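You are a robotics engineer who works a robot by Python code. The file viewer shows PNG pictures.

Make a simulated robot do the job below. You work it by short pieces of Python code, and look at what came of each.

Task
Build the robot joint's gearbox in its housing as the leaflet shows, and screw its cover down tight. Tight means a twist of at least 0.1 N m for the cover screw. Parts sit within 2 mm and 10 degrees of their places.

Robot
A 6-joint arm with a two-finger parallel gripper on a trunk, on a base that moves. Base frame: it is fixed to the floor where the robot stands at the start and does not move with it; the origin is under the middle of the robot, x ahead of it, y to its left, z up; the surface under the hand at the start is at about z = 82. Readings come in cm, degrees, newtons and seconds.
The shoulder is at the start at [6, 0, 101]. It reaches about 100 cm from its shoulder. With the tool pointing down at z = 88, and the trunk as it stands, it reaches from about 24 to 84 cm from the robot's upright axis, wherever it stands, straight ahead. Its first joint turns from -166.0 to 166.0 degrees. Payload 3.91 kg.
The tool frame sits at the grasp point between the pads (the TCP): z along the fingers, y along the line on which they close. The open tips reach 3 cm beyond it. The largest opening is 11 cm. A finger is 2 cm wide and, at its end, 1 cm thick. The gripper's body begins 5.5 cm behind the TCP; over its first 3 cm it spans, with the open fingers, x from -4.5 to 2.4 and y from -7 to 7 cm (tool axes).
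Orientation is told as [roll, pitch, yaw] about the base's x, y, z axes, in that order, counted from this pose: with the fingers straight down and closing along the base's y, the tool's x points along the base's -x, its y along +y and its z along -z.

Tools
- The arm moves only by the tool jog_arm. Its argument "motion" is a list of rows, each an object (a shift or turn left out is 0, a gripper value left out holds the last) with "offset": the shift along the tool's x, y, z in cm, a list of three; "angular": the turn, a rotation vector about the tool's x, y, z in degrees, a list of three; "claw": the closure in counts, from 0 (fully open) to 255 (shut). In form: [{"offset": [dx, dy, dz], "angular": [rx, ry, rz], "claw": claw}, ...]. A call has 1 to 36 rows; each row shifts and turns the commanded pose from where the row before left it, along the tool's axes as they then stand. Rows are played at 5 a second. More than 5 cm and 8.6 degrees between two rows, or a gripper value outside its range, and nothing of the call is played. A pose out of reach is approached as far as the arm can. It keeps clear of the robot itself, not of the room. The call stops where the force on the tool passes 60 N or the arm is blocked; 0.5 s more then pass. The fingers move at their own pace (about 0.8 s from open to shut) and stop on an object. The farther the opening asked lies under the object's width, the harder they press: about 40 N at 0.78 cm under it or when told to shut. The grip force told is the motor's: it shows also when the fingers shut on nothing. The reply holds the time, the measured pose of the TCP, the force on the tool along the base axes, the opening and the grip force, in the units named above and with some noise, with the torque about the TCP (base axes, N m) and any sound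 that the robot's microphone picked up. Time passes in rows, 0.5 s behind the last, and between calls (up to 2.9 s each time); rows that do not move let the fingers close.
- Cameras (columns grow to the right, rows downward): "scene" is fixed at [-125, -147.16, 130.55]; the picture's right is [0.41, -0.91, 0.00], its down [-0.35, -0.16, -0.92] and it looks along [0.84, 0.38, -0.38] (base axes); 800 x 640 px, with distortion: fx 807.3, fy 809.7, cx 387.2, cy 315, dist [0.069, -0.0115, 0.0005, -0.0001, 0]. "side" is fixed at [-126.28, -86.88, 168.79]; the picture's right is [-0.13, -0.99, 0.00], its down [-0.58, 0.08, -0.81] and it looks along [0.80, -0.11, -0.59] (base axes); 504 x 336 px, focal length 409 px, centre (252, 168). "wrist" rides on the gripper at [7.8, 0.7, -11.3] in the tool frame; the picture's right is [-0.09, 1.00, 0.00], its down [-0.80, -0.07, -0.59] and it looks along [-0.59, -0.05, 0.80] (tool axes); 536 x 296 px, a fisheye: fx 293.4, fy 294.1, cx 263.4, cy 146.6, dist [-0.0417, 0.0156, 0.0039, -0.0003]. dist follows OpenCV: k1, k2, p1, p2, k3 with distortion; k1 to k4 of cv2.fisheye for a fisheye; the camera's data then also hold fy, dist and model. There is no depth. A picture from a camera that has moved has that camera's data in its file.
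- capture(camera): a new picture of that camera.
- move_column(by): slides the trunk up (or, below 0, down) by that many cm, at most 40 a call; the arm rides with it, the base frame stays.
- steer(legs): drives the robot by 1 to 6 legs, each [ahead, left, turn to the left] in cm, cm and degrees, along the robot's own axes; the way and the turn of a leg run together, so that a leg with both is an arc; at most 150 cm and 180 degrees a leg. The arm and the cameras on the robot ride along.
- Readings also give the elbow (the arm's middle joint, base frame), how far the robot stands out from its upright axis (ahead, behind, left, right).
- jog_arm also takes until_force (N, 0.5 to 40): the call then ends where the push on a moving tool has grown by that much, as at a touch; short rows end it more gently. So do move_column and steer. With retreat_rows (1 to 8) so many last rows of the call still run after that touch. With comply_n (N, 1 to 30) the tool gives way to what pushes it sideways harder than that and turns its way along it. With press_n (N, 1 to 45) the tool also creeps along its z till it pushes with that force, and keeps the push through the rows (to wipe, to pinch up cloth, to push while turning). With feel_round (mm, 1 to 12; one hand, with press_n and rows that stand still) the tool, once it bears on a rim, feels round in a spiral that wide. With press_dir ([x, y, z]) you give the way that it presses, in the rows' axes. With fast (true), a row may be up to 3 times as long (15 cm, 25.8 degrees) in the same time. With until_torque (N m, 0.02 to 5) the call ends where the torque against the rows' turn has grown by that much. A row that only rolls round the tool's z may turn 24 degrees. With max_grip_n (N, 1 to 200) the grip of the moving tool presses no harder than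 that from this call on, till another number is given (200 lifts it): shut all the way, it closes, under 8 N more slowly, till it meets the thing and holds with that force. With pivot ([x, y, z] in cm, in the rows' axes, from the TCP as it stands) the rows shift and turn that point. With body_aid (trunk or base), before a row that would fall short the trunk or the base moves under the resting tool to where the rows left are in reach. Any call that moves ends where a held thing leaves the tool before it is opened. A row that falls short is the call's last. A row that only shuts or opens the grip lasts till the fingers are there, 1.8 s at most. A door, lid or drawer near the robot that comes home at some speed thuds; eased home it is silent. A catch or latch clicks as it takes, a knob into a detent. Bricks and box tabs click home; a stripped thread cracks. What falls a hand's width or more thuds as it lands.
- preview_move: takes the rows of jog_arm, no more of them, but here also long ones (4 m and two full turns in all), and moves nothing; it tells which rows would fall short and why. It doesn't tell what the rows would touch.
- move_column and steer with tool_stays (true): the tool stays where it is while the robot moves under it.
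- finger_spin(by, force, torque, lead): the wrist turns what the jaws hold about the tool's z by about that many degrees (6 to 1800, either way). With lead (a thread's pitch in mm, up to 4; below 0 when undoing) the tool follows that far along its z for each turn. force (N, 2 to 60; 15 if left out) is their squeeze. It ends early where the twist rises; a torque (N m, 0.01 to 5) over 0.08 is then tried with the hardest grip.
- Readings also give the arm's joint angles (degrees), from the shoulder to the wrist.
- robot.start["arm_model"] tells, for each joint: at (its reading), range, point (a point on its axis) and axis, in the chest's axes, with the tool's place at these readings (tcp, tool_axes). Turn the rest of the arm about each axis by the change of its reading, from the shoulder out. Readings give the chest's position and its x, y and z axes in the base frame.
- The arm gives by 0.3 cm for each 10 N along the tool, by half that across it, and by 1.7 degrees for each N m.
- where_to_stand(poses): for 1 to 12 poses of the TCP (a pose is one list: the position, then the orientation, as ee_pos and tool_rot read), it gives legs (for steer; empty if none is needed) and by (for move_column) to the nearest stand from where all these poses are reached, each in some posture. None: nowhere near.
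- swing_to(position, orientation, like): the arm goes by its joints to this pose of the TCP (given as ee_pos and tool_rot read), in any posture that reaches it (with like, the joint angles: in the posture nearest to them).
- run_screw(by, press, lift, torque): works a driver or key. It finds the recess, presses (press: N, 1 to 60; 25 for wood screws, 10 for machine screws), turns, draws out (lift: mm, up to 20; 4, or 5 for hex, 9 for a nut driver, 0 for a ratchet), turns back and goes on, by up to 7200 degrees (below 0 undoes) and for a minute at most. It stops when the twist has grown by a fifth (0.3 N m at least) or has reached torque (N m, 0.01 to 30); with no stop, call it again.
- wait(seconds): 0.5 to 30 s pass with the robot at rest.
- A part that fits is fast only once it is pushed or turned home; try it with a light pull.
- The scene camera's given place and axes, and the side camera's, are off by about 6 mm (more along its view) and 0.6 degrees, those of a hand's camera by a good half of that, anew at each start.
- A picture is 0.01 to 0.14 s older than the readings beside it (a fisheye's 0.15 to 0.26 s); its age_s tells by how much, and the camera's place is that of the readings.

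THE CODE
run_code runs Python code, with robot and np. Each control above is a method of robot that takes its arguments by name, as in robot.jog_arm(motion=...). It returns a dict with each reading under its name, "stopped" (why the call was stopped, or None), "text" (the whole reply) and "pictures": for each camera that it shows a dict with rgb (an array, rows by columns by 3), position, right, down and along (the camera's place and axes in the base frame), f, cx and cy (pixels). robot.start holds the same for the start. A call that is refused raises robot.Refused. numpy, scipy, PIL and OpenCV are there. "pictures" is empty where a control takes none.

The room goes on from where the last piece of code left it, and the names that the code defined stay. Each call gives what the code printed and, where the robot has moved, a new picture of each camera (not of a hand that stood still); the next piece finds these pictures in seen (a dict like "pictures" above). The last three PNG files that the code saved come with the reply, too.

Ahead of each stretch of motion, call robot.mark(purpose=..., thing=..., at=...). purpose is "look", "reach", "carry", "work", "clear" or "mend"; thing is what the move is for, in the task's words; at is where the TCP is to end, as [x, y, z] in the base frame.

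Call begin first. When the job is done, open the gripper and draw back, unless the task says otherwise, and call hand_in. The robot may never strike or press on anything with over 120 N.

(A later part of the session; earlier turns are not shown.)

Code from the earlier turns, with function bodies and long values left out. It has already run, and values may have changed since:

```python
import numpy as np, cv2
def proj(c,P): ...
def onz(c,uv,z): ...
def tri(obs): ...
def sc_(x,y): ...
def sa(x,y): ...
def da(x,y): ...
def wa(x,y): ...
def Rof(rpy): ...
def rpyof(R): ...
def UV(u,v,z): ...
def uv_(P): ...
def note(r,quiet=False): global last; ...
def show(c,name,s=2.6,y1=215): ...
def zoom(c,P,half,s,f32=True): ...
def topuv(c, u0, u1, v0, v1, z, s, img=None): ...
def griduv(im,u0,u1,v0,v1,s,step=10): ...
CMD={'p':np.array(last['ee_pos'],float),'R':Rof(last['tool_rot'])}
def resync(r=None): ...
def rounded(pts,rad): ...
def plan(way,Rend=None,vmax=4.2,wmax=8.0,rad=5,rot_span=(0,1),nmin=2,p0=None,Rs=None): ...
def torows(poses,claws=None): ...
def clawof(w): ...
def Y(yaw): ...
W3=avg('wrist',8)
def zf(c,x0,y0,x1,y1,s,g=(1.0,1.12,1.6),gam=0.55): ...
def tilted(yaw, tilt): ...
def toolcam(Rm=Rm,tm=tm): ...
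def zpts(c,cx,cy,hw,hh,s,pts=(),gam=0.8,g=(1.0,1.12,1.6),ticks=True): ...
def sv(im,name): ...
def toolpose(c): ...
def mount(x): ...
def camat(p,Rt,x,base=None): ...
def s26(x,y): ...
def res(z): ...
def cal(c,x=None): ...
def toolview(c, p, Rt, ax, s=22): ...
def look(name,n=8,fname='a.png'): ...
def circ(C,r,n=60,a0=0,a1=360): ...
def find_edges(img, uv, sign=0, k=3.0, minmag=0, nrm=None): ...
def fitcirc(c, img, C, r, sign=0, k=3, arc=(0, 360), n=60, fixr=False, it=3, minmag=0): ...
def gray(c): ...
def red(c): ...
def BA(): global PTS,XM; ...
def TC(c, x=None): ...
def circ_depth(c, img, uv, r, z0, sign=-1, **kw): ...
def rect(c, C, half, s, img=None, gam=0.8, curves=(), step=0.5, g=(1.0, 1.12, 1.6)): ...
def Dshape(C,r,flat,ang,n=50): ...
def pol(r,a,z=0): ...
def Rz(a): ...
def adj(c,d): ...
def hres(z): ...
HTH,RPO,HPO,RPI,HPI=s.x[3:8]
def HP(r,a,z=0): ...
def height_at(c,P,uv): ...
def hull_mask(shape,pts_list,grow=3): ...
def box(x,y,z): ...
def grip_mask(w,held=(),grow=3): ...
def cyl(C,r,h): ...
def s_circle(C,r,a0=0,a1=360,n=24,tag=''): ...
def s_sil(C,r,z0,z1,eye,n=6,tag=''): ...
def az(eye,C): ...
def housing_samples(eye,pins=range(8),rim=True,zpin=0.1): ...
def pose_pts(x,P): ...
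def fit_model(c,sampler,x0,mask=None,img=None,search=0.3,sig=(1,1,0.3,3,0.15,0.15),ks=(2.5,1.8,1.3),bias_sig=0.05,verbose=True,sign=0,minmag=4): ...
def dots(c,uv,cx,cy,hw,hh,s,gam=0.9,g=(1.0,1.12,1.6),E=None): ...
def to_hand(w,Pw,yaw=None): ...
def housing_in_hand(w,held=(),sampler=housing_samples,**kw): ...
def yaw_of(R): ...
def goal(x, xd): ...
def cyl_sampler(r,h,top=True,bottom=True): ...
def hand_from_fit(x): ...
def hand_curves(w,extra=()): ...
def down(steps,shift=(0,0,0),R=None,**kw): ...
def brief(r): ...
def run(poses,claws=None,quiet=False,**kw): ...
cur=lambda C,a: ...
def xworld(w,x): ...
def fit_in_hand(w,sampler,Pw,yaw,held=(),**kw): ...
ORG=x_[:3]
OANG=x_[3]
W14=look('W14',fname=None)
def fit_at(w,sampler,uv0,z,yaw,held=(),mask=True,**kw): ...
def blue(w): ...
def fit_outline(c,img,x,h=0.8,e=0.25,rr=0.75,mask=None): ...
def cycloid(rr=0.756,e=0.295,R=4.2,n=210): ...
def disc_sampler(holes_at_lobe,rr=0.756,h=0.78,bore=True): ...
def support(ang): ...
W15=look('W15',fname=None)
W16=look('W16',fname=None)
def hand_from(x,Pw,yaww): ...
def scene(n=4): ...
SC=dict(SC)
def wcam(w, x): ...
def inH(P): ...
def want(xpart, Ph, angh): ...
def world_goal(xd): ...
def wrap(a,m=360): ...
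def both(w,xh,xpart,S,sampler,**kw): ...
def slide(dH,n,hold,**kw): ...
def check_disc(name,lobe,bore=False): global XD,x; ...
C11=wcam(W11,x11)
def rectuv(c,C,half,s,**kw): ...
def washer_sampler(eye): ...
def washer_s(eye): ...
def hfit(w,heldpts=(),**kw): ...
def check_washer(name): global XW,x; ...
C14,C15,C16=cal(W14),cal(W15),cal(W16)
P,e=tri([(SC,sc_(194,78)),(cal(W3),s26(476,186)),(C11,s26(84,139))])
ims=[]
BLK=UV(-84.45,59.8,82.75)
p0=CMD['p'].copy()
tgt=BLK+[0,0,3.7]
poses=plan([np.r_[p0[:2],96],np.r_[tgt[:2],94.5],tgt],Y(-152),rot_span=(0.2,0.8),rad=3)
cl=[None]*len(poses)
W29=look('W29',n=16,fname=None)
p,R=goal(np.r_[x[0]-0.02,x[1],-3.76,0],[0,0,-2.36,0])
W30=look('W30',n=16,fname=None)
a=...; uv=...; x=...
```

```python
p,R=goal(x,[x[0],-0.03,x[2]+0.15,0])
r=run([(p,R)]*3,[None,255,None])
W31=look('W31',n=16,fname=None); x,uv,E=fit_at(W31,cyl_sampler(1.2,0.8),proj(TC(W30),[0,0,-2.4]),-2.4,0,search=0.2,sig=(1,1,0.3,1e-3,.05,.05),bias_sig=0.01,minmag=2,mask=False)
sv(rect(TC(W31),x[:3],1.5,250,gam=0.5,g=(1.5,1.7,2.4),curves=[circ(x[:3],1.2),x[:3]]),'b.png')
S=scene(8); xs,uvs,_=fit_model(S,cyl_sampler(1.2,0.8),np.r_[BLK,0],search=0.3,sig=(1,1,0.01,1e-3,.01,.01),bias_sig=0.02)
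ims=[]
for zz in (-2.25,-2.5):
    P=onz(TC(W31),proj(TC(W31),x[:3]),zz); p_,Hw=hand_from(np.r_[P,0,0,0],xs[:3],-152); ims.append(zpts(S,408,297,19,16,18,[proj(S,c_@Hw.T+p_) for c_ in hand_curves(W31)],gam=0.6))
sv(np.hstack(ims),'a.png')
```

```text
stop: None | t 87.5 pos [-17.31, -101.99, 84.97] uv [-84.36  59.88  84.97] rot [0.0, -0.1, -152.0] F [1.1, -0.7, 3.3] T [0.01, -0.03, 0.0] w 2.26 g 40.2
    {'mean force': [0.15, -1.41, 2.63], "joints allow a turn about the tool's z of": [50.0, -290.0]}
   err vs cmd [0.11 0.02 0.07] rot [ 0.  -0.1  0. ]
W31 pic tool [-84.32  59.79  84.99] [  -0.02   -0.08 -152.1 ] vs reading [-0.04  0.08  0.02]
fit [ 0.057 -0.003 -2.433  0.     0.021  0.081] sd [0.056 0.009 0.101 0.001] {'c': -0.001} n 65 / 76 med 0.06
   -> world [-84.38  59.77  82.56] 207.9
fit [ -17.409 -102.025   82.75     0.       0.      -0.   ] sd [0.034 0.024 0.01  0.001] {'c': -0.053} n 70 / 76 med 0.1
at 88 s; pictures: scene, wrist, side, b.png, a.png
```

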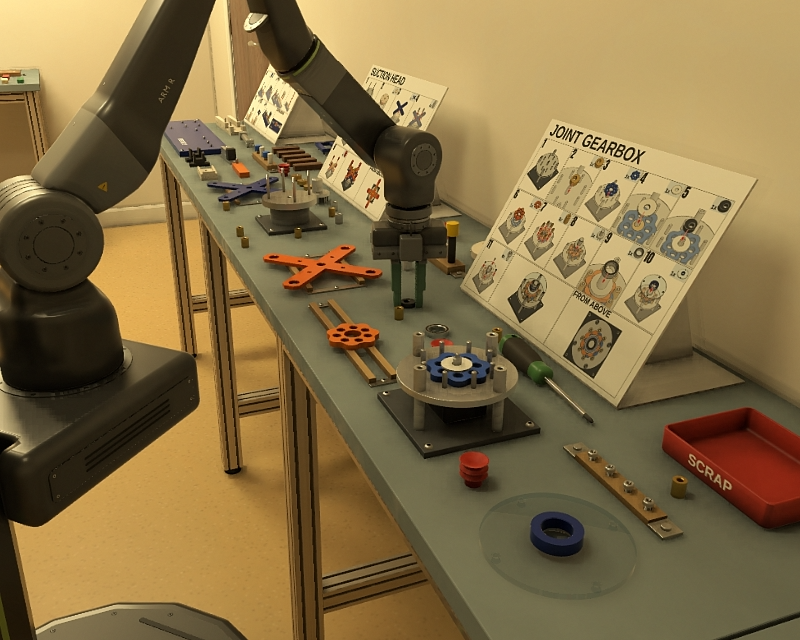

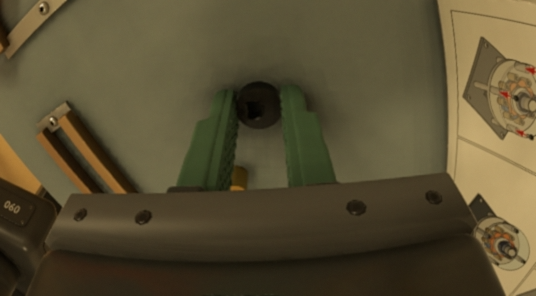

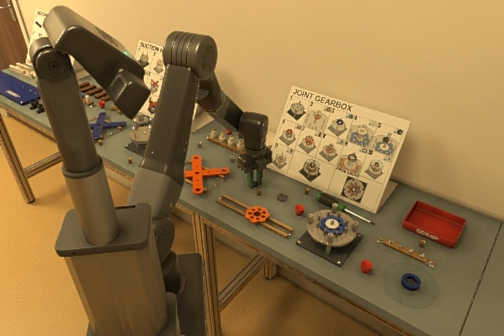

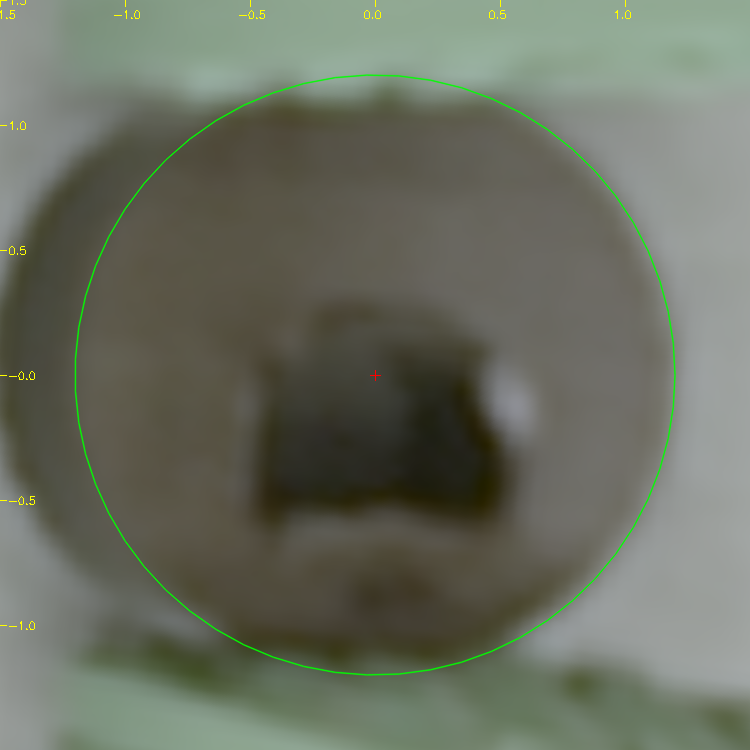

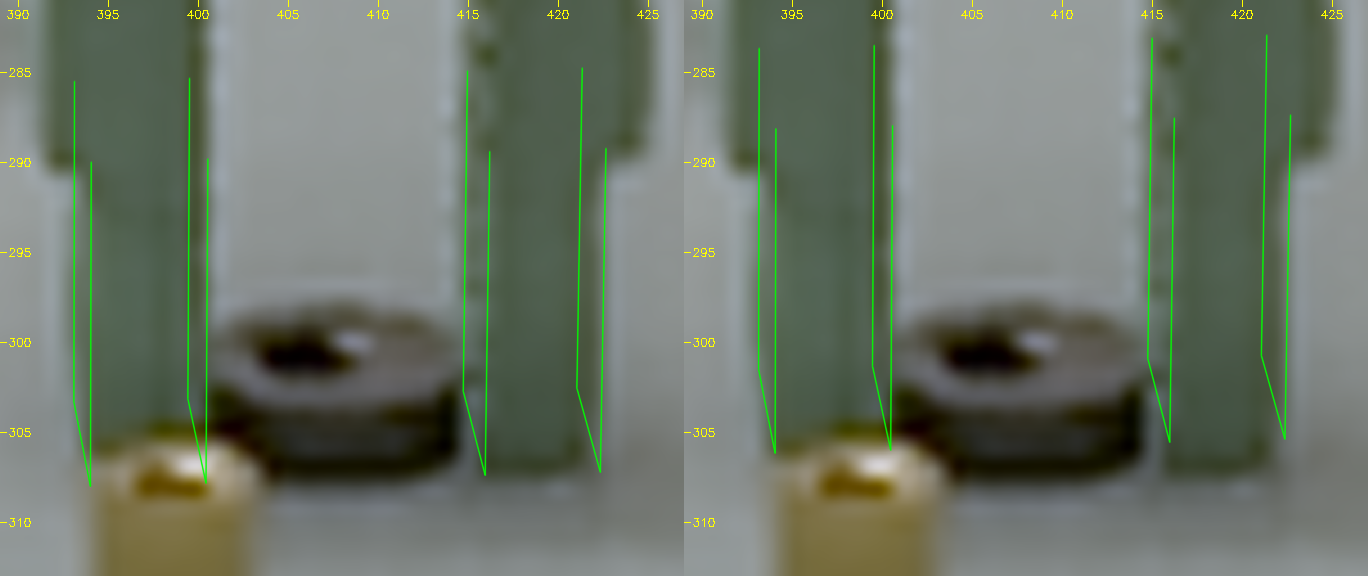

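```python
CB=onz(TC(W31),proj(TC(W31),x[:3]),-2.24); FB=-90.5; HB=CB+pol(0.3,FB); print(CB,HB)
PLACED=[cyl(HP(0.3,0,0),3.6,0.8)]
XB=np.r_[HB,FB]
p,R=world_goal(want(XB,[0,0,2.65+0.8],0)); print(rpyof(R))
robot.mark(purpose='carry',thing='black cam',at=list(p-[0,0,1.7]))
p0=CMD['p'].copy(); poses=plan([np.r_[p0[:2],95],np.r_[p[:2],96.2],p],R,rot_span=(0.08,0.92),rad=3.5)
print(len(poses),[round(q[0][2],1) for q in poses],robot.preview_move(motion=torows(poses))['text'])
r=run(poses)
heldb=[cyl(CB-[0,0,0.8],1.2,0.8)]
def check_cam(name):
    global x
    w=look(name,n=12,fname=None); x,uv=hfit(w,heldb); p,Hw=hand_from_fit(x)
    print('   hole in housing',inH(p+Hw@(HB-[0,0,0.8])),'flat',wrap(FB-x[3]).round(2))
    sv(dots(w,uv,262,100,140,100,5,gam=0.7),'a.png'); S=scene()
    sv(np.hstack([rect(TC(w),CB,1.5,200,gam=0.5,g=(1.5,1.7,2.4),curves=[circ(CB,1.2),Dshape(HB,0.53,0.33,FB)]),zpts(S,458,352,20,20,15,[proj(S,c_@Hw.T+p) for c_ in hand_curves(w,[circ(CB,1.2),circ(CB-[0,0,.8],1.2)])])]),'b.png'); return w
W32=check_cam('W32')
```

```text
[-0.052  0.009 -2.24 ] [-0.055 -0.291 -2.24 ]
[  0.      0.    -44.054]
20 [85.3, 86.6, 88.8, 91.4, 93.8, 95.1, 95.2, 95.3, 95.4, 95.5, 95.6, 95.7, 95.7, 95.8, 95.9, 96.0, 96.0, 95.0, 93.8, 93.4] every row is in reach
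stop: None | t 92.4 pos [-45.55, -119.71, 93.18] uv [-116.86   52.44   93.18] rot [-0.2, 0.1, -43.8] F [-0.1, 0.4, 0.3] T [-0.02, -0.02, 0.0] w 2.26 g 39.7
    {"joints allow a turn about the tool's z of": [200.0, -140.0]}
   err vs cmd [ 0.12  0.16 -0.2 ] rot [-0.2   0.1   0.25]
W32 pic tool [-116.89   52.46   93.34] [ -0.17   0.06 -43.82] vs reading [-0.01 -0.04  0.16]
   housing in hand [  0.002  -0.258  -5.634 -90.262   0.247  -0.056] n 189 / 208 vs reading [0.06 0.18 0.02 0.47]
   hole in housing [ 0.022 -0.054  2.594] flat -0.24
at 92 s; pictures: scene, wrist, side, a.png, b.png
```

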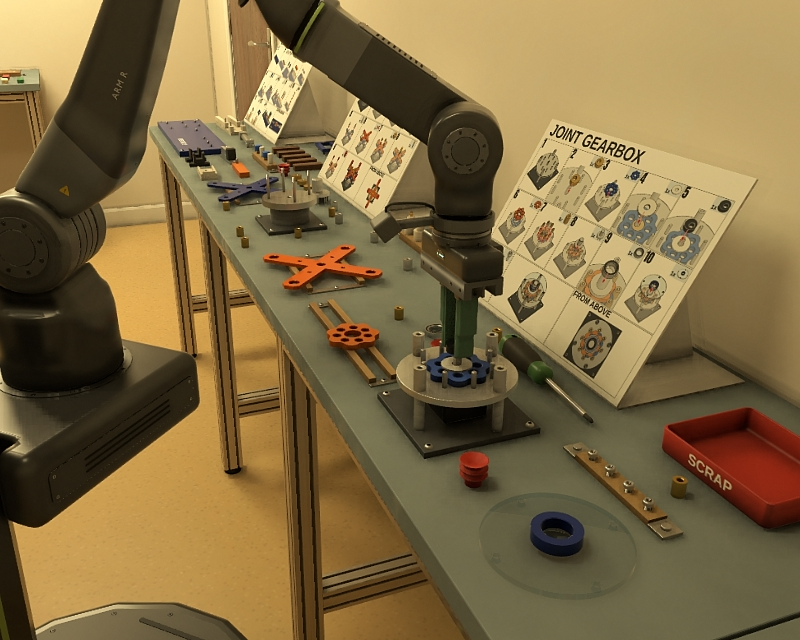

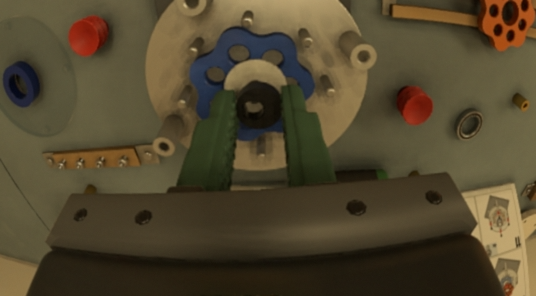

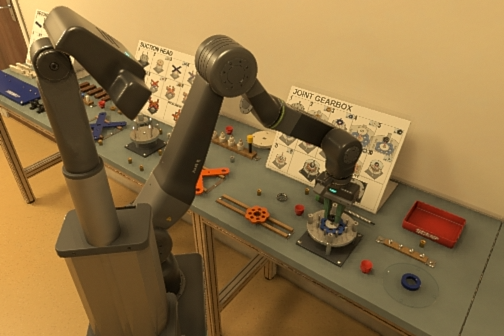

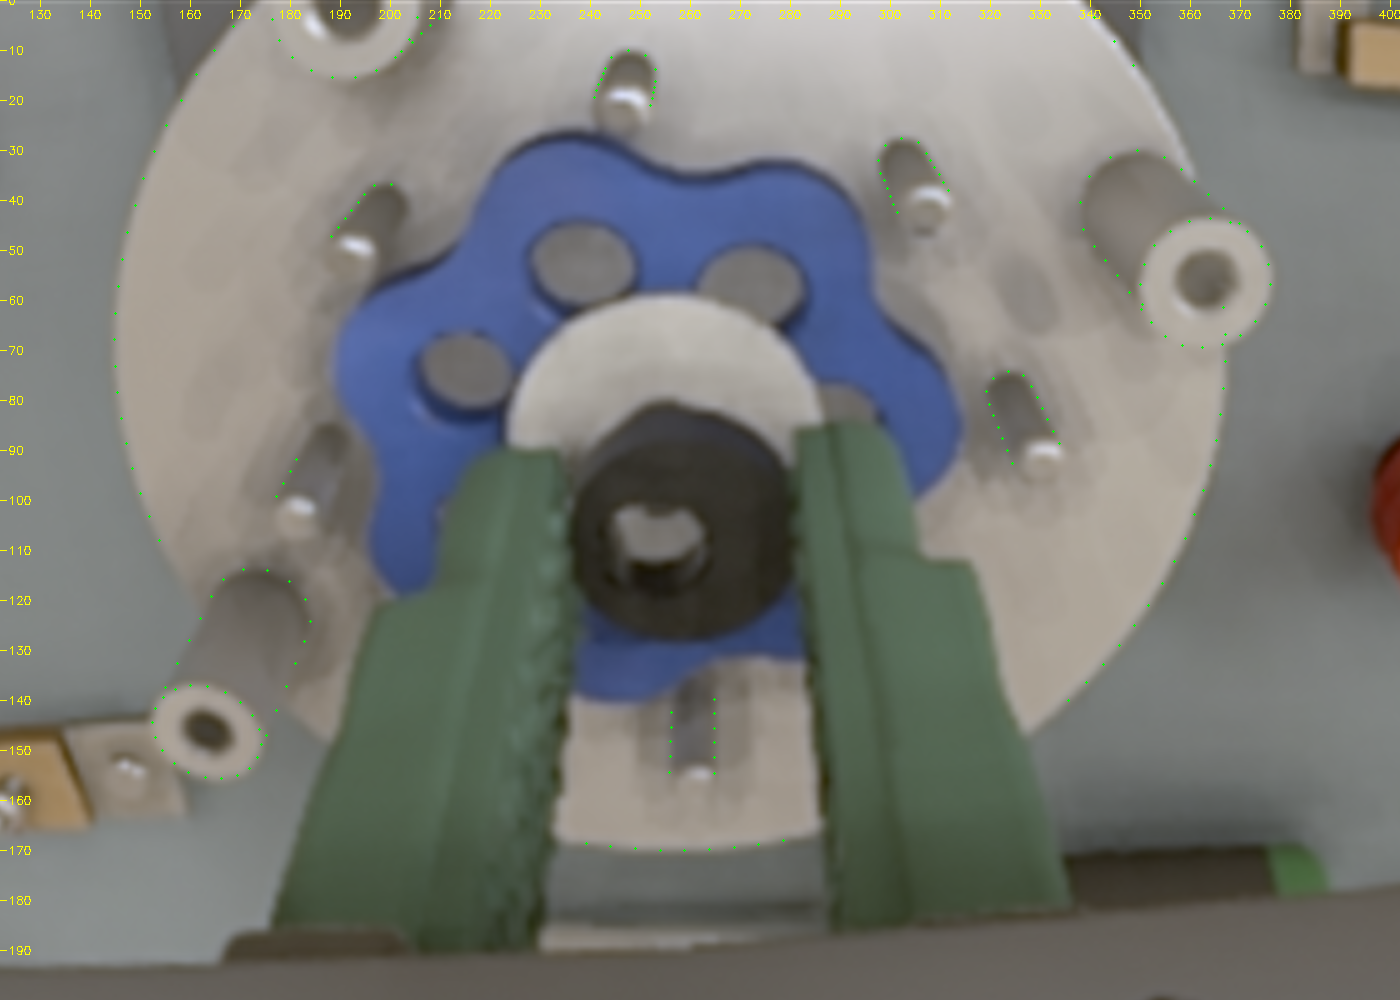

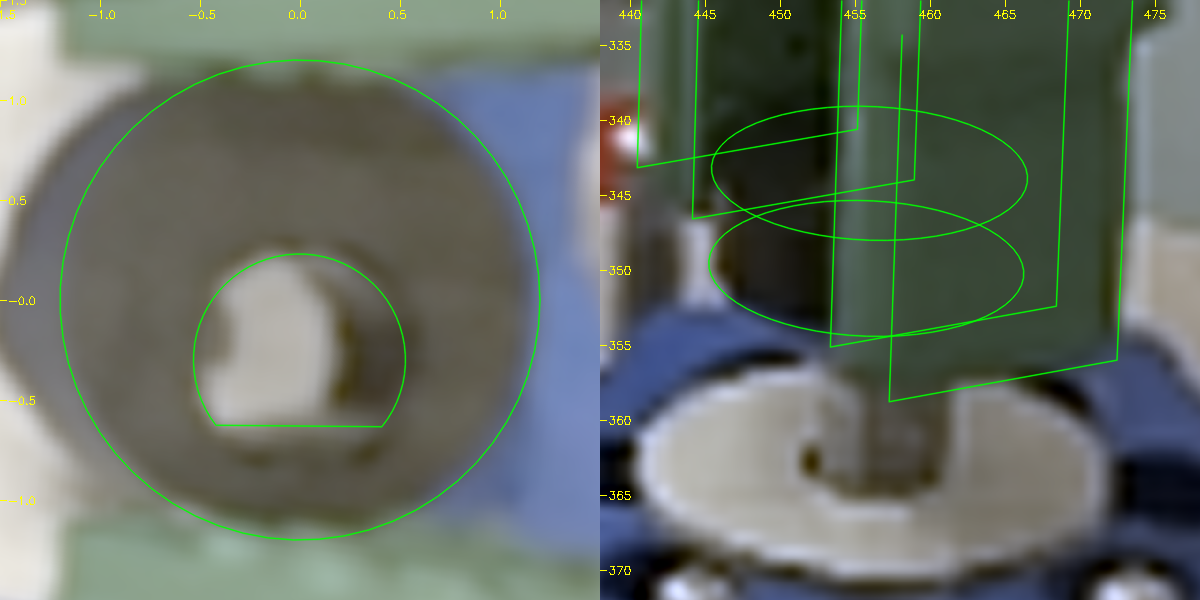

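```python
r=down([0.15,0.3,0.25,0.15,0.15,0.15,0.2,0.2,0.12,0.1,0.1],shift=Rz(HTH)@[-0.02,0.035,0],R=Y(yaw_of(CMD['R'])+0.2),until_force=4)
W33=check_cam('W33')
```

```text
stop: stopped in row 7: the force on the tool changed by as much as was asked; the commanded pose now lies on the row's line, as far along as the tool got | t 94.4 pos [-45.5, -119.85, 92.57] uv [-116.92   52.57   92.57] rot [-0.3, 0.1, -43.7] F [-0.4, -0.6, 0.3] T [-0.06, 0.01, -0.01] w 2.26 g 39.8
    {"joints allow a turn about the tool's z of": [200.0, -140.0], 'stopped in row 7': "the force on the tool changed by as much as was asked; the commanded pose now lies on the row's line, as far along as the tool got"}
W33 pic tool [-116.74   52.52   92.56] [ -0.23   0.12 -43.83] vs reading [ 0.09  0.17 -0.01]
   housing in hand [ -0.025  -0.277  -4.682 -90.776   0.244  -0.185] n 182 / 202 vs reading [ 0.09  0.31  0.19 -0.06]
   hole in housing [ 0.007 -0.025  1.642] flat 0.28
at 94 s; pictures: scene, wrist, side, a.png, b.png
```

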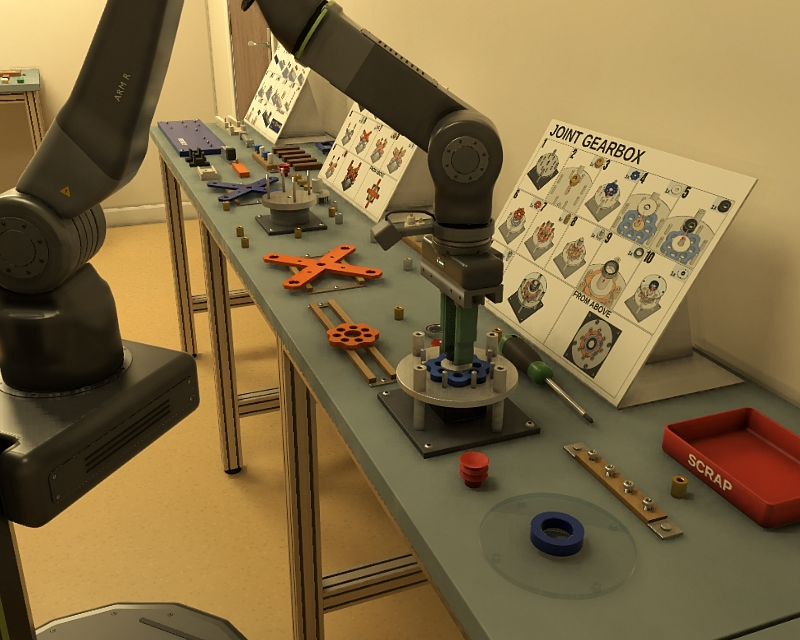

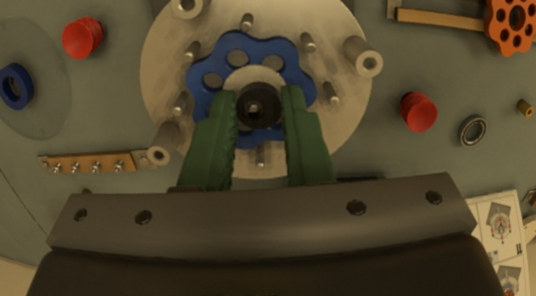

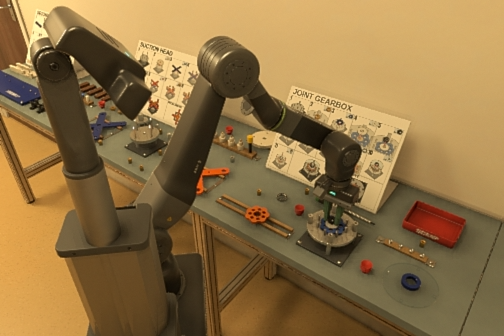

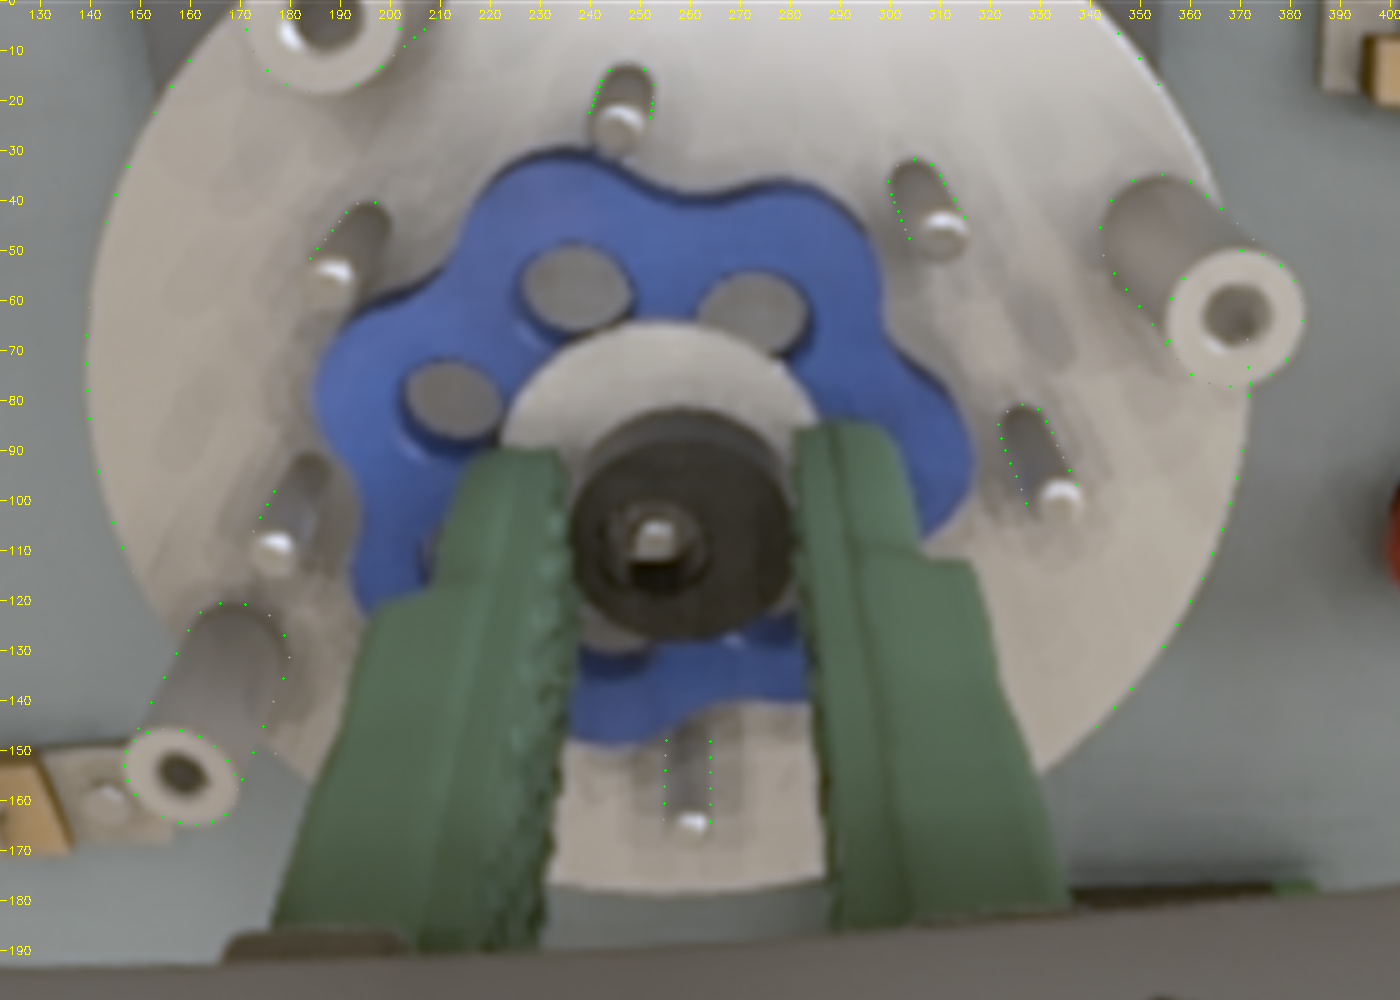

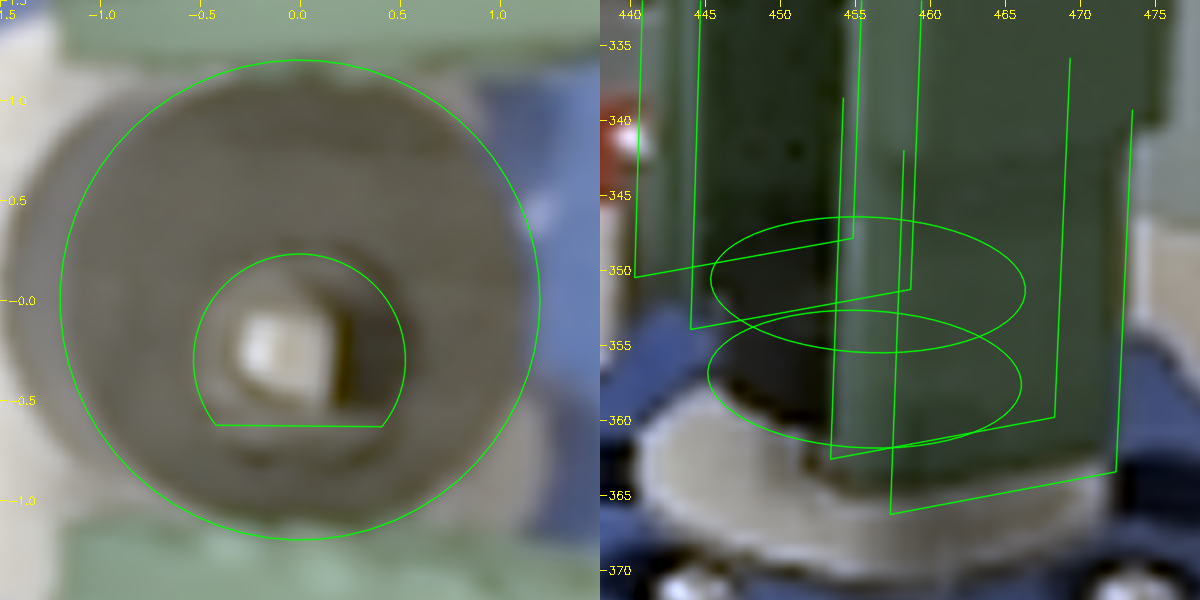

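```python
robot.mark(purpose='work',thing='black cam',at=list(CMD['p']-[0,0,0.7]))
r=run([(CMD['p'].copy(),CMD['R'])]*3,press_n=7,feel_round=1.5); print(r['text'][-400:])
W34=check_cam('W34')
```

```text
stop: stopped in row 3: it sank and bears again, or is held from two sides; the commanded pose is now the measured one | t 96.8 pos [-45.53, -119.76, 91.78] uv [-116.88   52.49   91.78] rot [0.3, -0.1, -43.8] F [0.0, 0.6, 0.8] T [-0.01, 0.0, -0.04] w 2.26 g 40.0
    {'mean force': [-1.46, -0.47, 4.48], "joints allow a turn about the tool's z of": [200.0, -140.0], 'the tool went since the first touch': [-0.12, 0.01, -0.63], 'stopped in row 3': 'it sank and bears again, or is held from two sides; the commanded pose is now the measured one'}
t since the first touch: [-0.12, 0.01, -0.63]
trunk travel left (down, up): [-42.5, 11.5]
robot x, y, heading: [-62.1, -70.45, 0.4]
stands out: [28.0, 28.0, 28.0, 55.5]
chest position: [-62.24, -70.22, 100.96]
chest axes: [[1.0, 0.0047, 0.0], [-0.0047, 1.0, 0.0018], [0.0, -0.0018, 1.0]]
stopped in row 3: it sank and bears again, or is held from two sides; the commanded pose is now the measured one
W34 pic tool [-116.96   52.39   91.89] [  0.28  -0.14 -43.69] vs reading [-0.13  0.01  0.11]
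   housing in hand [ -0.022  -0.28   -4.074 -90.852  -0.193   0.122] n 181 / 209 vs reading [-0.02  0.12  0.12  0.01]
   hole in housing [ 0.015 -0.035  1.034] flat 0.35
at 97 s; pictures: scene, wrist, side, a.png, b.png
```

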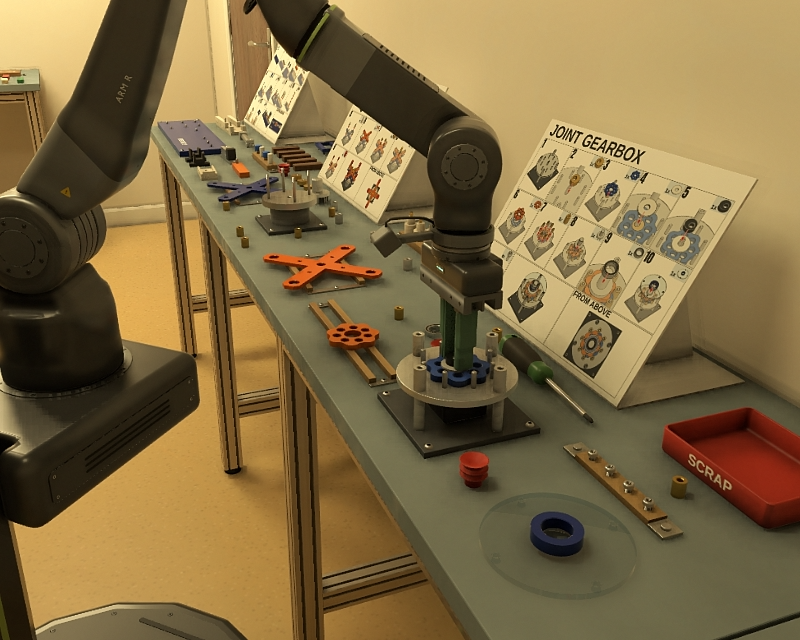

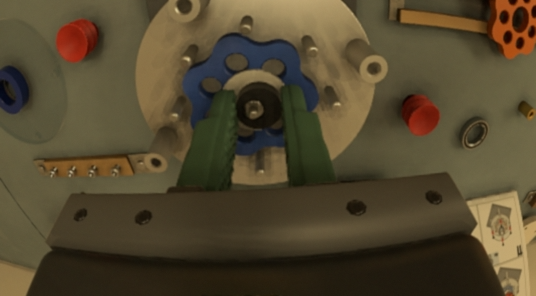

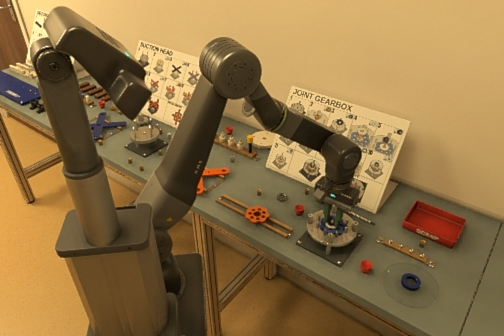

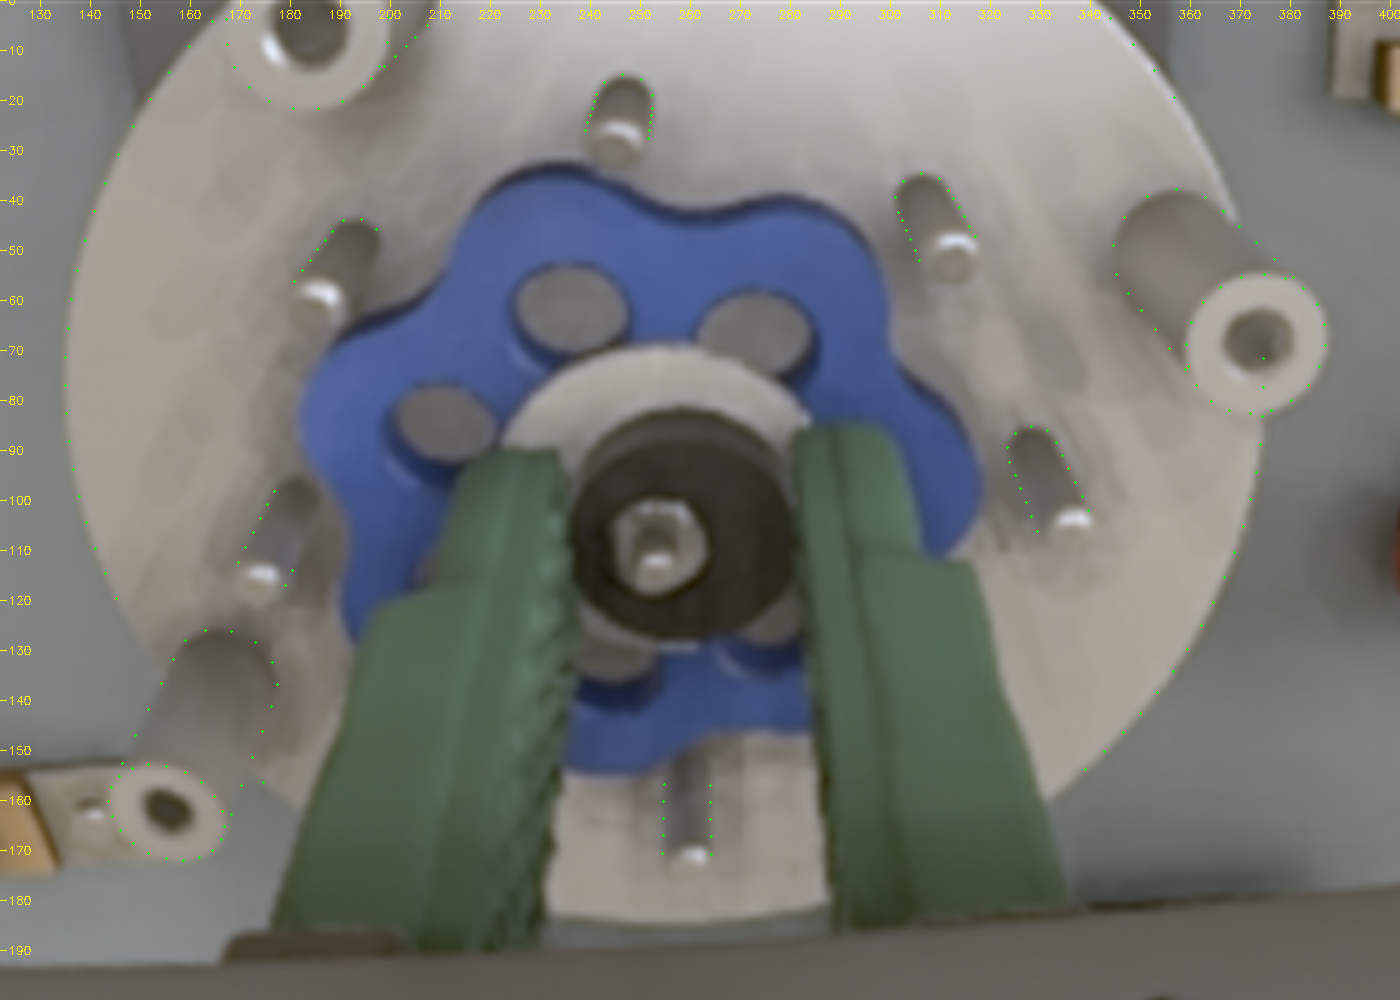

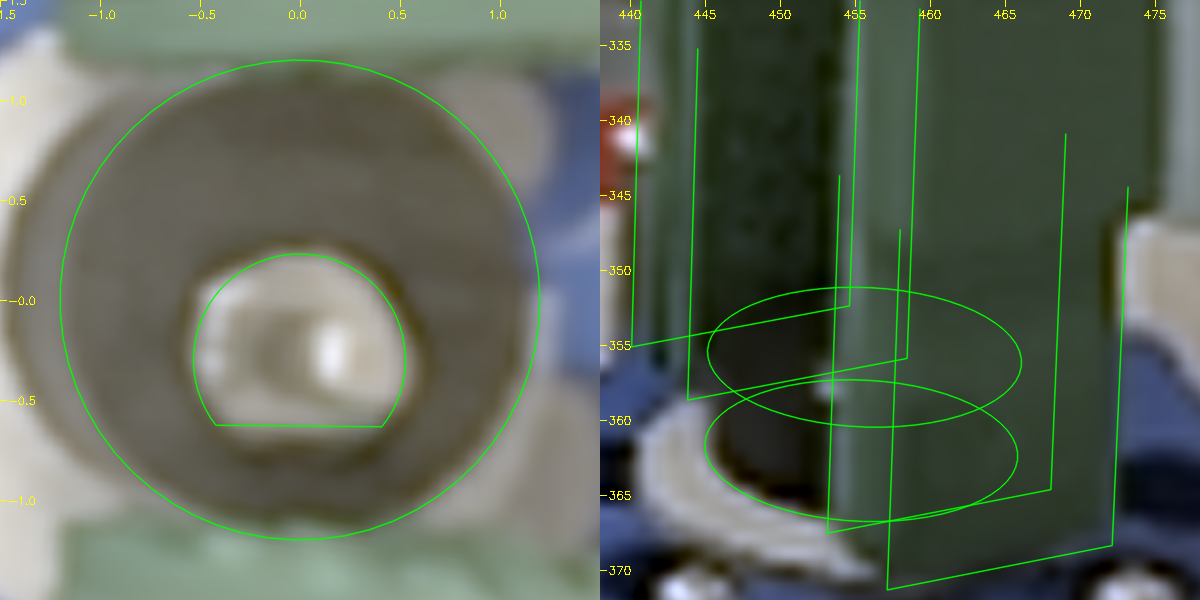

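```python
robot.mark(purpose='clear',thing='black cam',at=list(CMD['p']+[0,0,4]))
p0=CMD['p'].copy(); r=run([(p0,CMD['R'])],[clawof(3.1)],quiet=True)
OA=202.5-3*360/7; yaw=OANG-5*360/7-OA; print(yaw,OA)
robot.mark(purpose='reach',thing='orange disc',at=list(ORG+[0,0,2.3]))
tgt=ORG+UV(0.25,0,3.9)-Rz(yaw)@[-0.277,0,0]
poses=plan([np.r_[p0[:2],96.3],np.r_[tgt[:2],95.5],tgt],Y(yaw),rot_span=(0.12,0.85),rad=2.5)
print(len(poses),[round(p[0][2],1) for p in poses],robot.preview_move(motion=torows(poses))['text'])
cl=[None]*len(poses); cl[5]=clawof(8.0)
r=run(poses,cl)
W35=look('W35',fname=None); x,uv,E=fit_in_hand(W35,disc_sampler(0),ORG,OANG-5*360/7,search=0.6,sig=(1,1,0.3,5,.15,.15))
sv(dots(W35,uv,260,90,100,75,6.5),'a.png'); sv(zpts(scene(),457,362,40,26,16),'b.png')
```

```text
{'mean force': [-0.56, 0.44, 0.74], "joints allow a turn about the tool's z of": [200.0, -140.0]}
-127.76751545707481 48.21428571428572
18 [92.1, 93.2, 95.0, 96.2, 96.2, 96.1, 96.0, 95.9, 95.8, 95.8, 95.7, 95.6, 95.1, 93.1, 91.0, 89.1, 88.1, 87.7] every row is in reach
stop: None | t 101.7 pos [-34.1, -100.75, 87.74] uv [-95.35  47.13  87.74] rot [-0.1, 0.1, -127.8] F [-0.5, 1.0, 0.3] T [-0.01, 0.01, -0.02] w 7.97 g 0.1
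    {"joints allow a turn about the tool's z of": [90.0, -250.0]}
   err vs cmd [-0.1  -0.05  0.04] rot [-0.1   0.1  -0.03]
W35 pic tool [-95.24  47.12  87.69] [  -0.11    0.09 -127.82] vs reading [ 0.08  0.09 -0.05]
fit [-0.473  0.15  -4.045 47.808  0.285 -0.341] sd [0.018 0.004 0.041 0.08 ] {'bore': -0.016, 'hole': 0.043, 'out': 0.023} n 310 / 324 med 0.16
   -> world [-94.74  47.2   83.64] 279.98
at 102 s; pictures: scene, wrist, side, a.png, b.png
```

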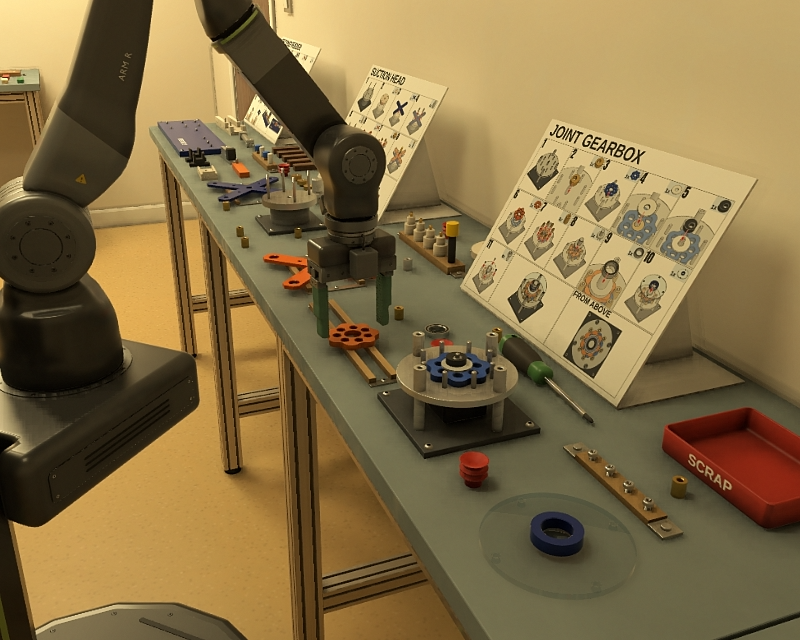

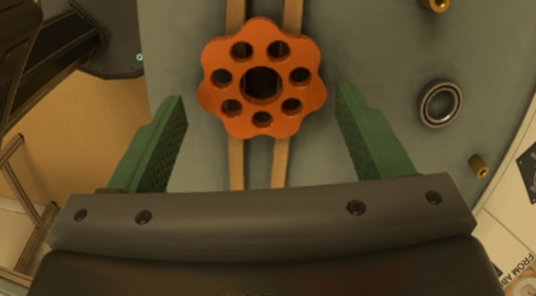

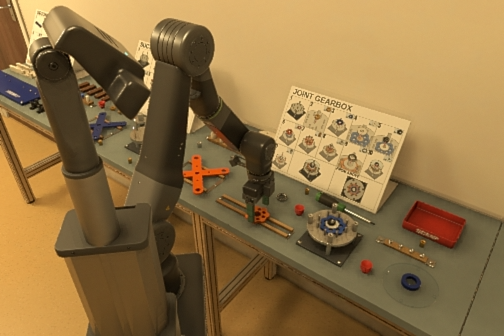

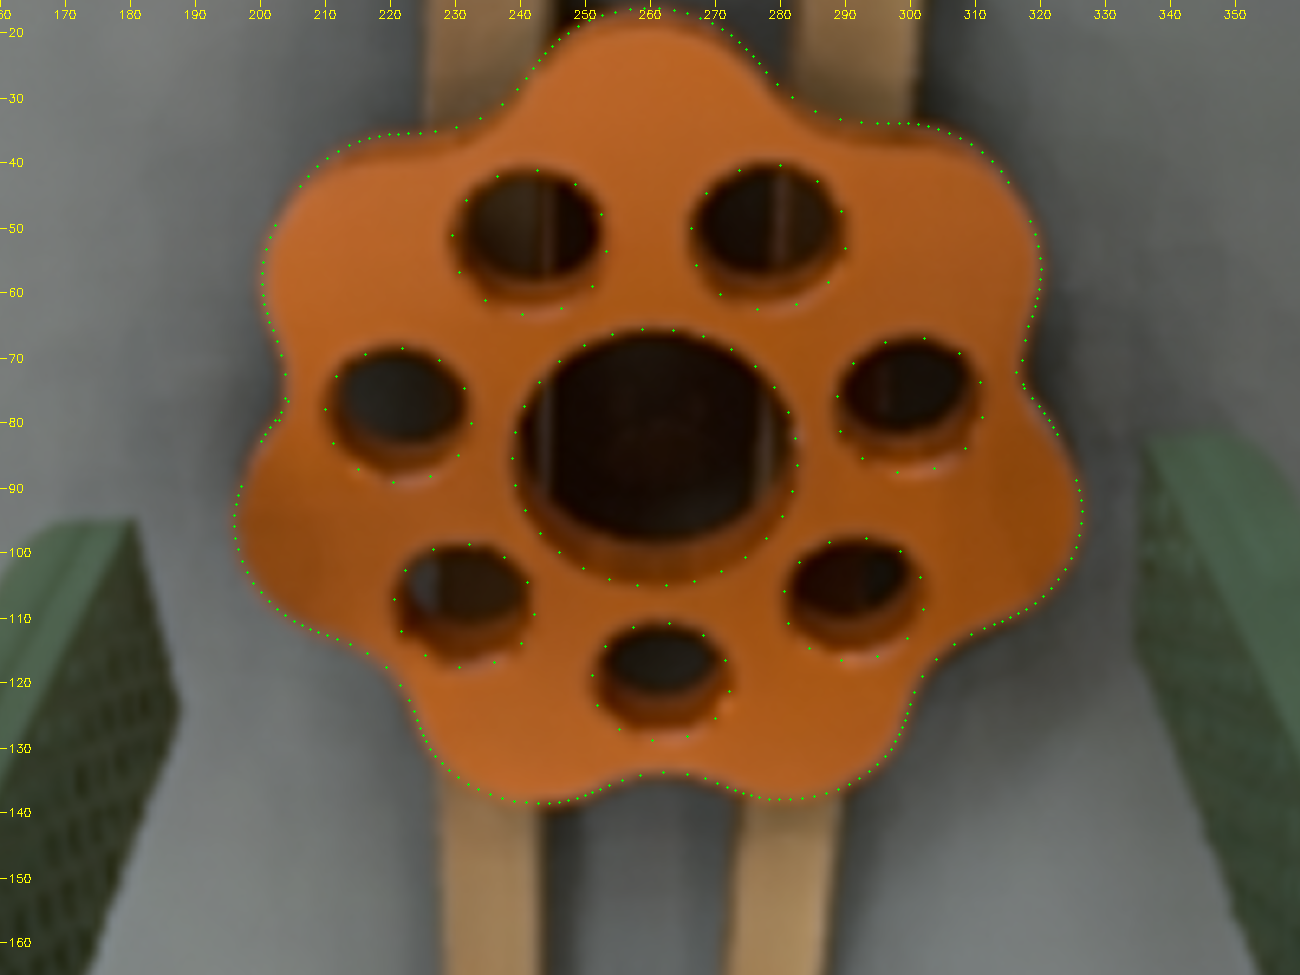

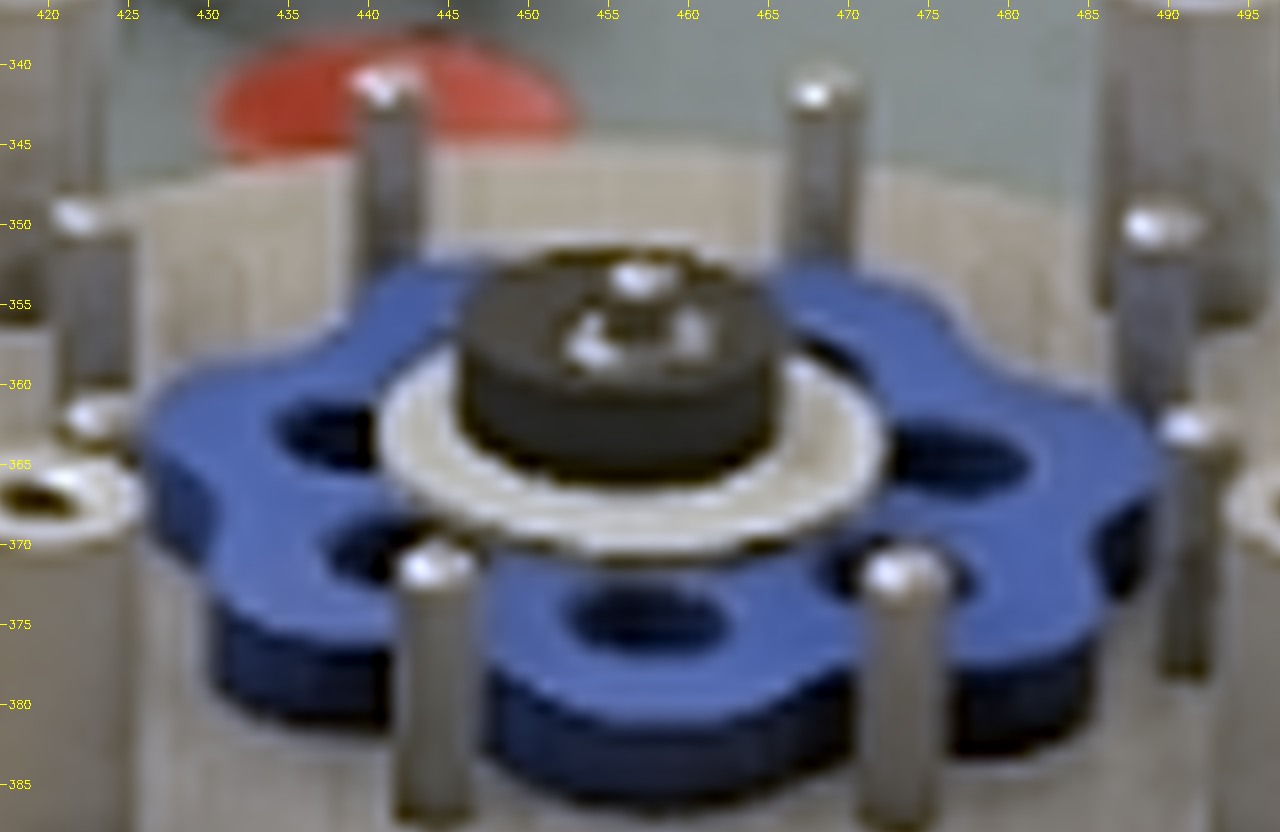

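```python
p,R=goal(x,[-0.23,0.033,-2.40,OA]); dz=CMD['p'][2]-p[2]
r=down([0.15*dz,0.35*dz,0.3*dz,0.2*dz],shift=np.r_[(p-CMD['p'])[:2],0],R=R,until_force=4)
W36=look('W36',fname=None); x,uv,E=fit_at(W36,disc_sampler(0),proj(TC(W36),[-0.23,0.03,-2.4]),-2.4,OA,search=0.3,sig=(1,1,0.3,5,.15,.15))
if -2.6<x[2]<-2.15 and abs(x[0]+0.25)<0.15 and abs(x[1])<0.2:
    r=run([(CMD['p'].copy(),CMD['R'])]*2,[255,None],max_grip_n=35)
    W37=look('W37',fname=None); XD,uv,E=fit_at(W37,disc_sampler(0),proj(TC(W36),x[:3]),x[2],OA,search=0.2,sig=(1,1,0.2,5,.15,.15))
    sv(dots(W37,uv,260,105,100,75,6.5),'a.png')
```

```text
stop: None | t 102.9 pos [-33.78, -100.61, 86.08] uv [-95.03  47.26  86.08] rot [-0.1, 0.1, -127.8] F [0.7, 0.4, 0.9] T [0.01, -0.01, 0.05] w 7.97 g 0.0
    {"joints allow a turn about the tool's z of": [90.0, -250.0]}
   err vs cmd [-0.02 -0.03  0.03] rot [-0.1   0.1   0.37]
W36 pic tool [-95.01  47.39  86.15] [  -0.21    0.01 -127.87] vs reading [ 0.11 -0.08  0.07]
fit [-0.252 -0.024 -2.534 48.294  0.267 -0.098] sd [0.016 0.003 0.032 0.073] {'bore': -0.014, 'hole': 0.057, 'out': 0.015} n 278 / 318 med 0.12
   -> world [-94.76  47.33  83.62] 280.42
stop: None | t 104.2 pos [-33.8, -100.61, 86.03] uv [-95.04  47.24  86.03] rot [-0.1, 0.0, -128.1] F [0.2, -0.4, -0.3] T [0.01, 0.02, -0.01] w 7.28 g 29.0
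    {'mean force': [-0.24, 0.09, 0.03], "joints allow a turn about the tool's z of": [90.0, -250.0]}
   err vs cmd [-0.04 -0.03 -0.02] rot [-0.1   0.    0.07]
W37 pic tool [-94.92  47.3   86.3 ] [  -0.01    0.02 -128.36] vs reading [0.13 0.04 0.27]
fit [-0.244  0.022 -2.303 48.791  0.25  -0.069] sd [0.018 0.004 0.034 0.081] {'bore': -0.013, 'hole': 0.05, 'out': 0.016} n 272 / 298 med 0.12
   -> world [-94.67  47.3   83.99] 280.43
at 104 s; pictures: scene, wrist, side, a.png
```

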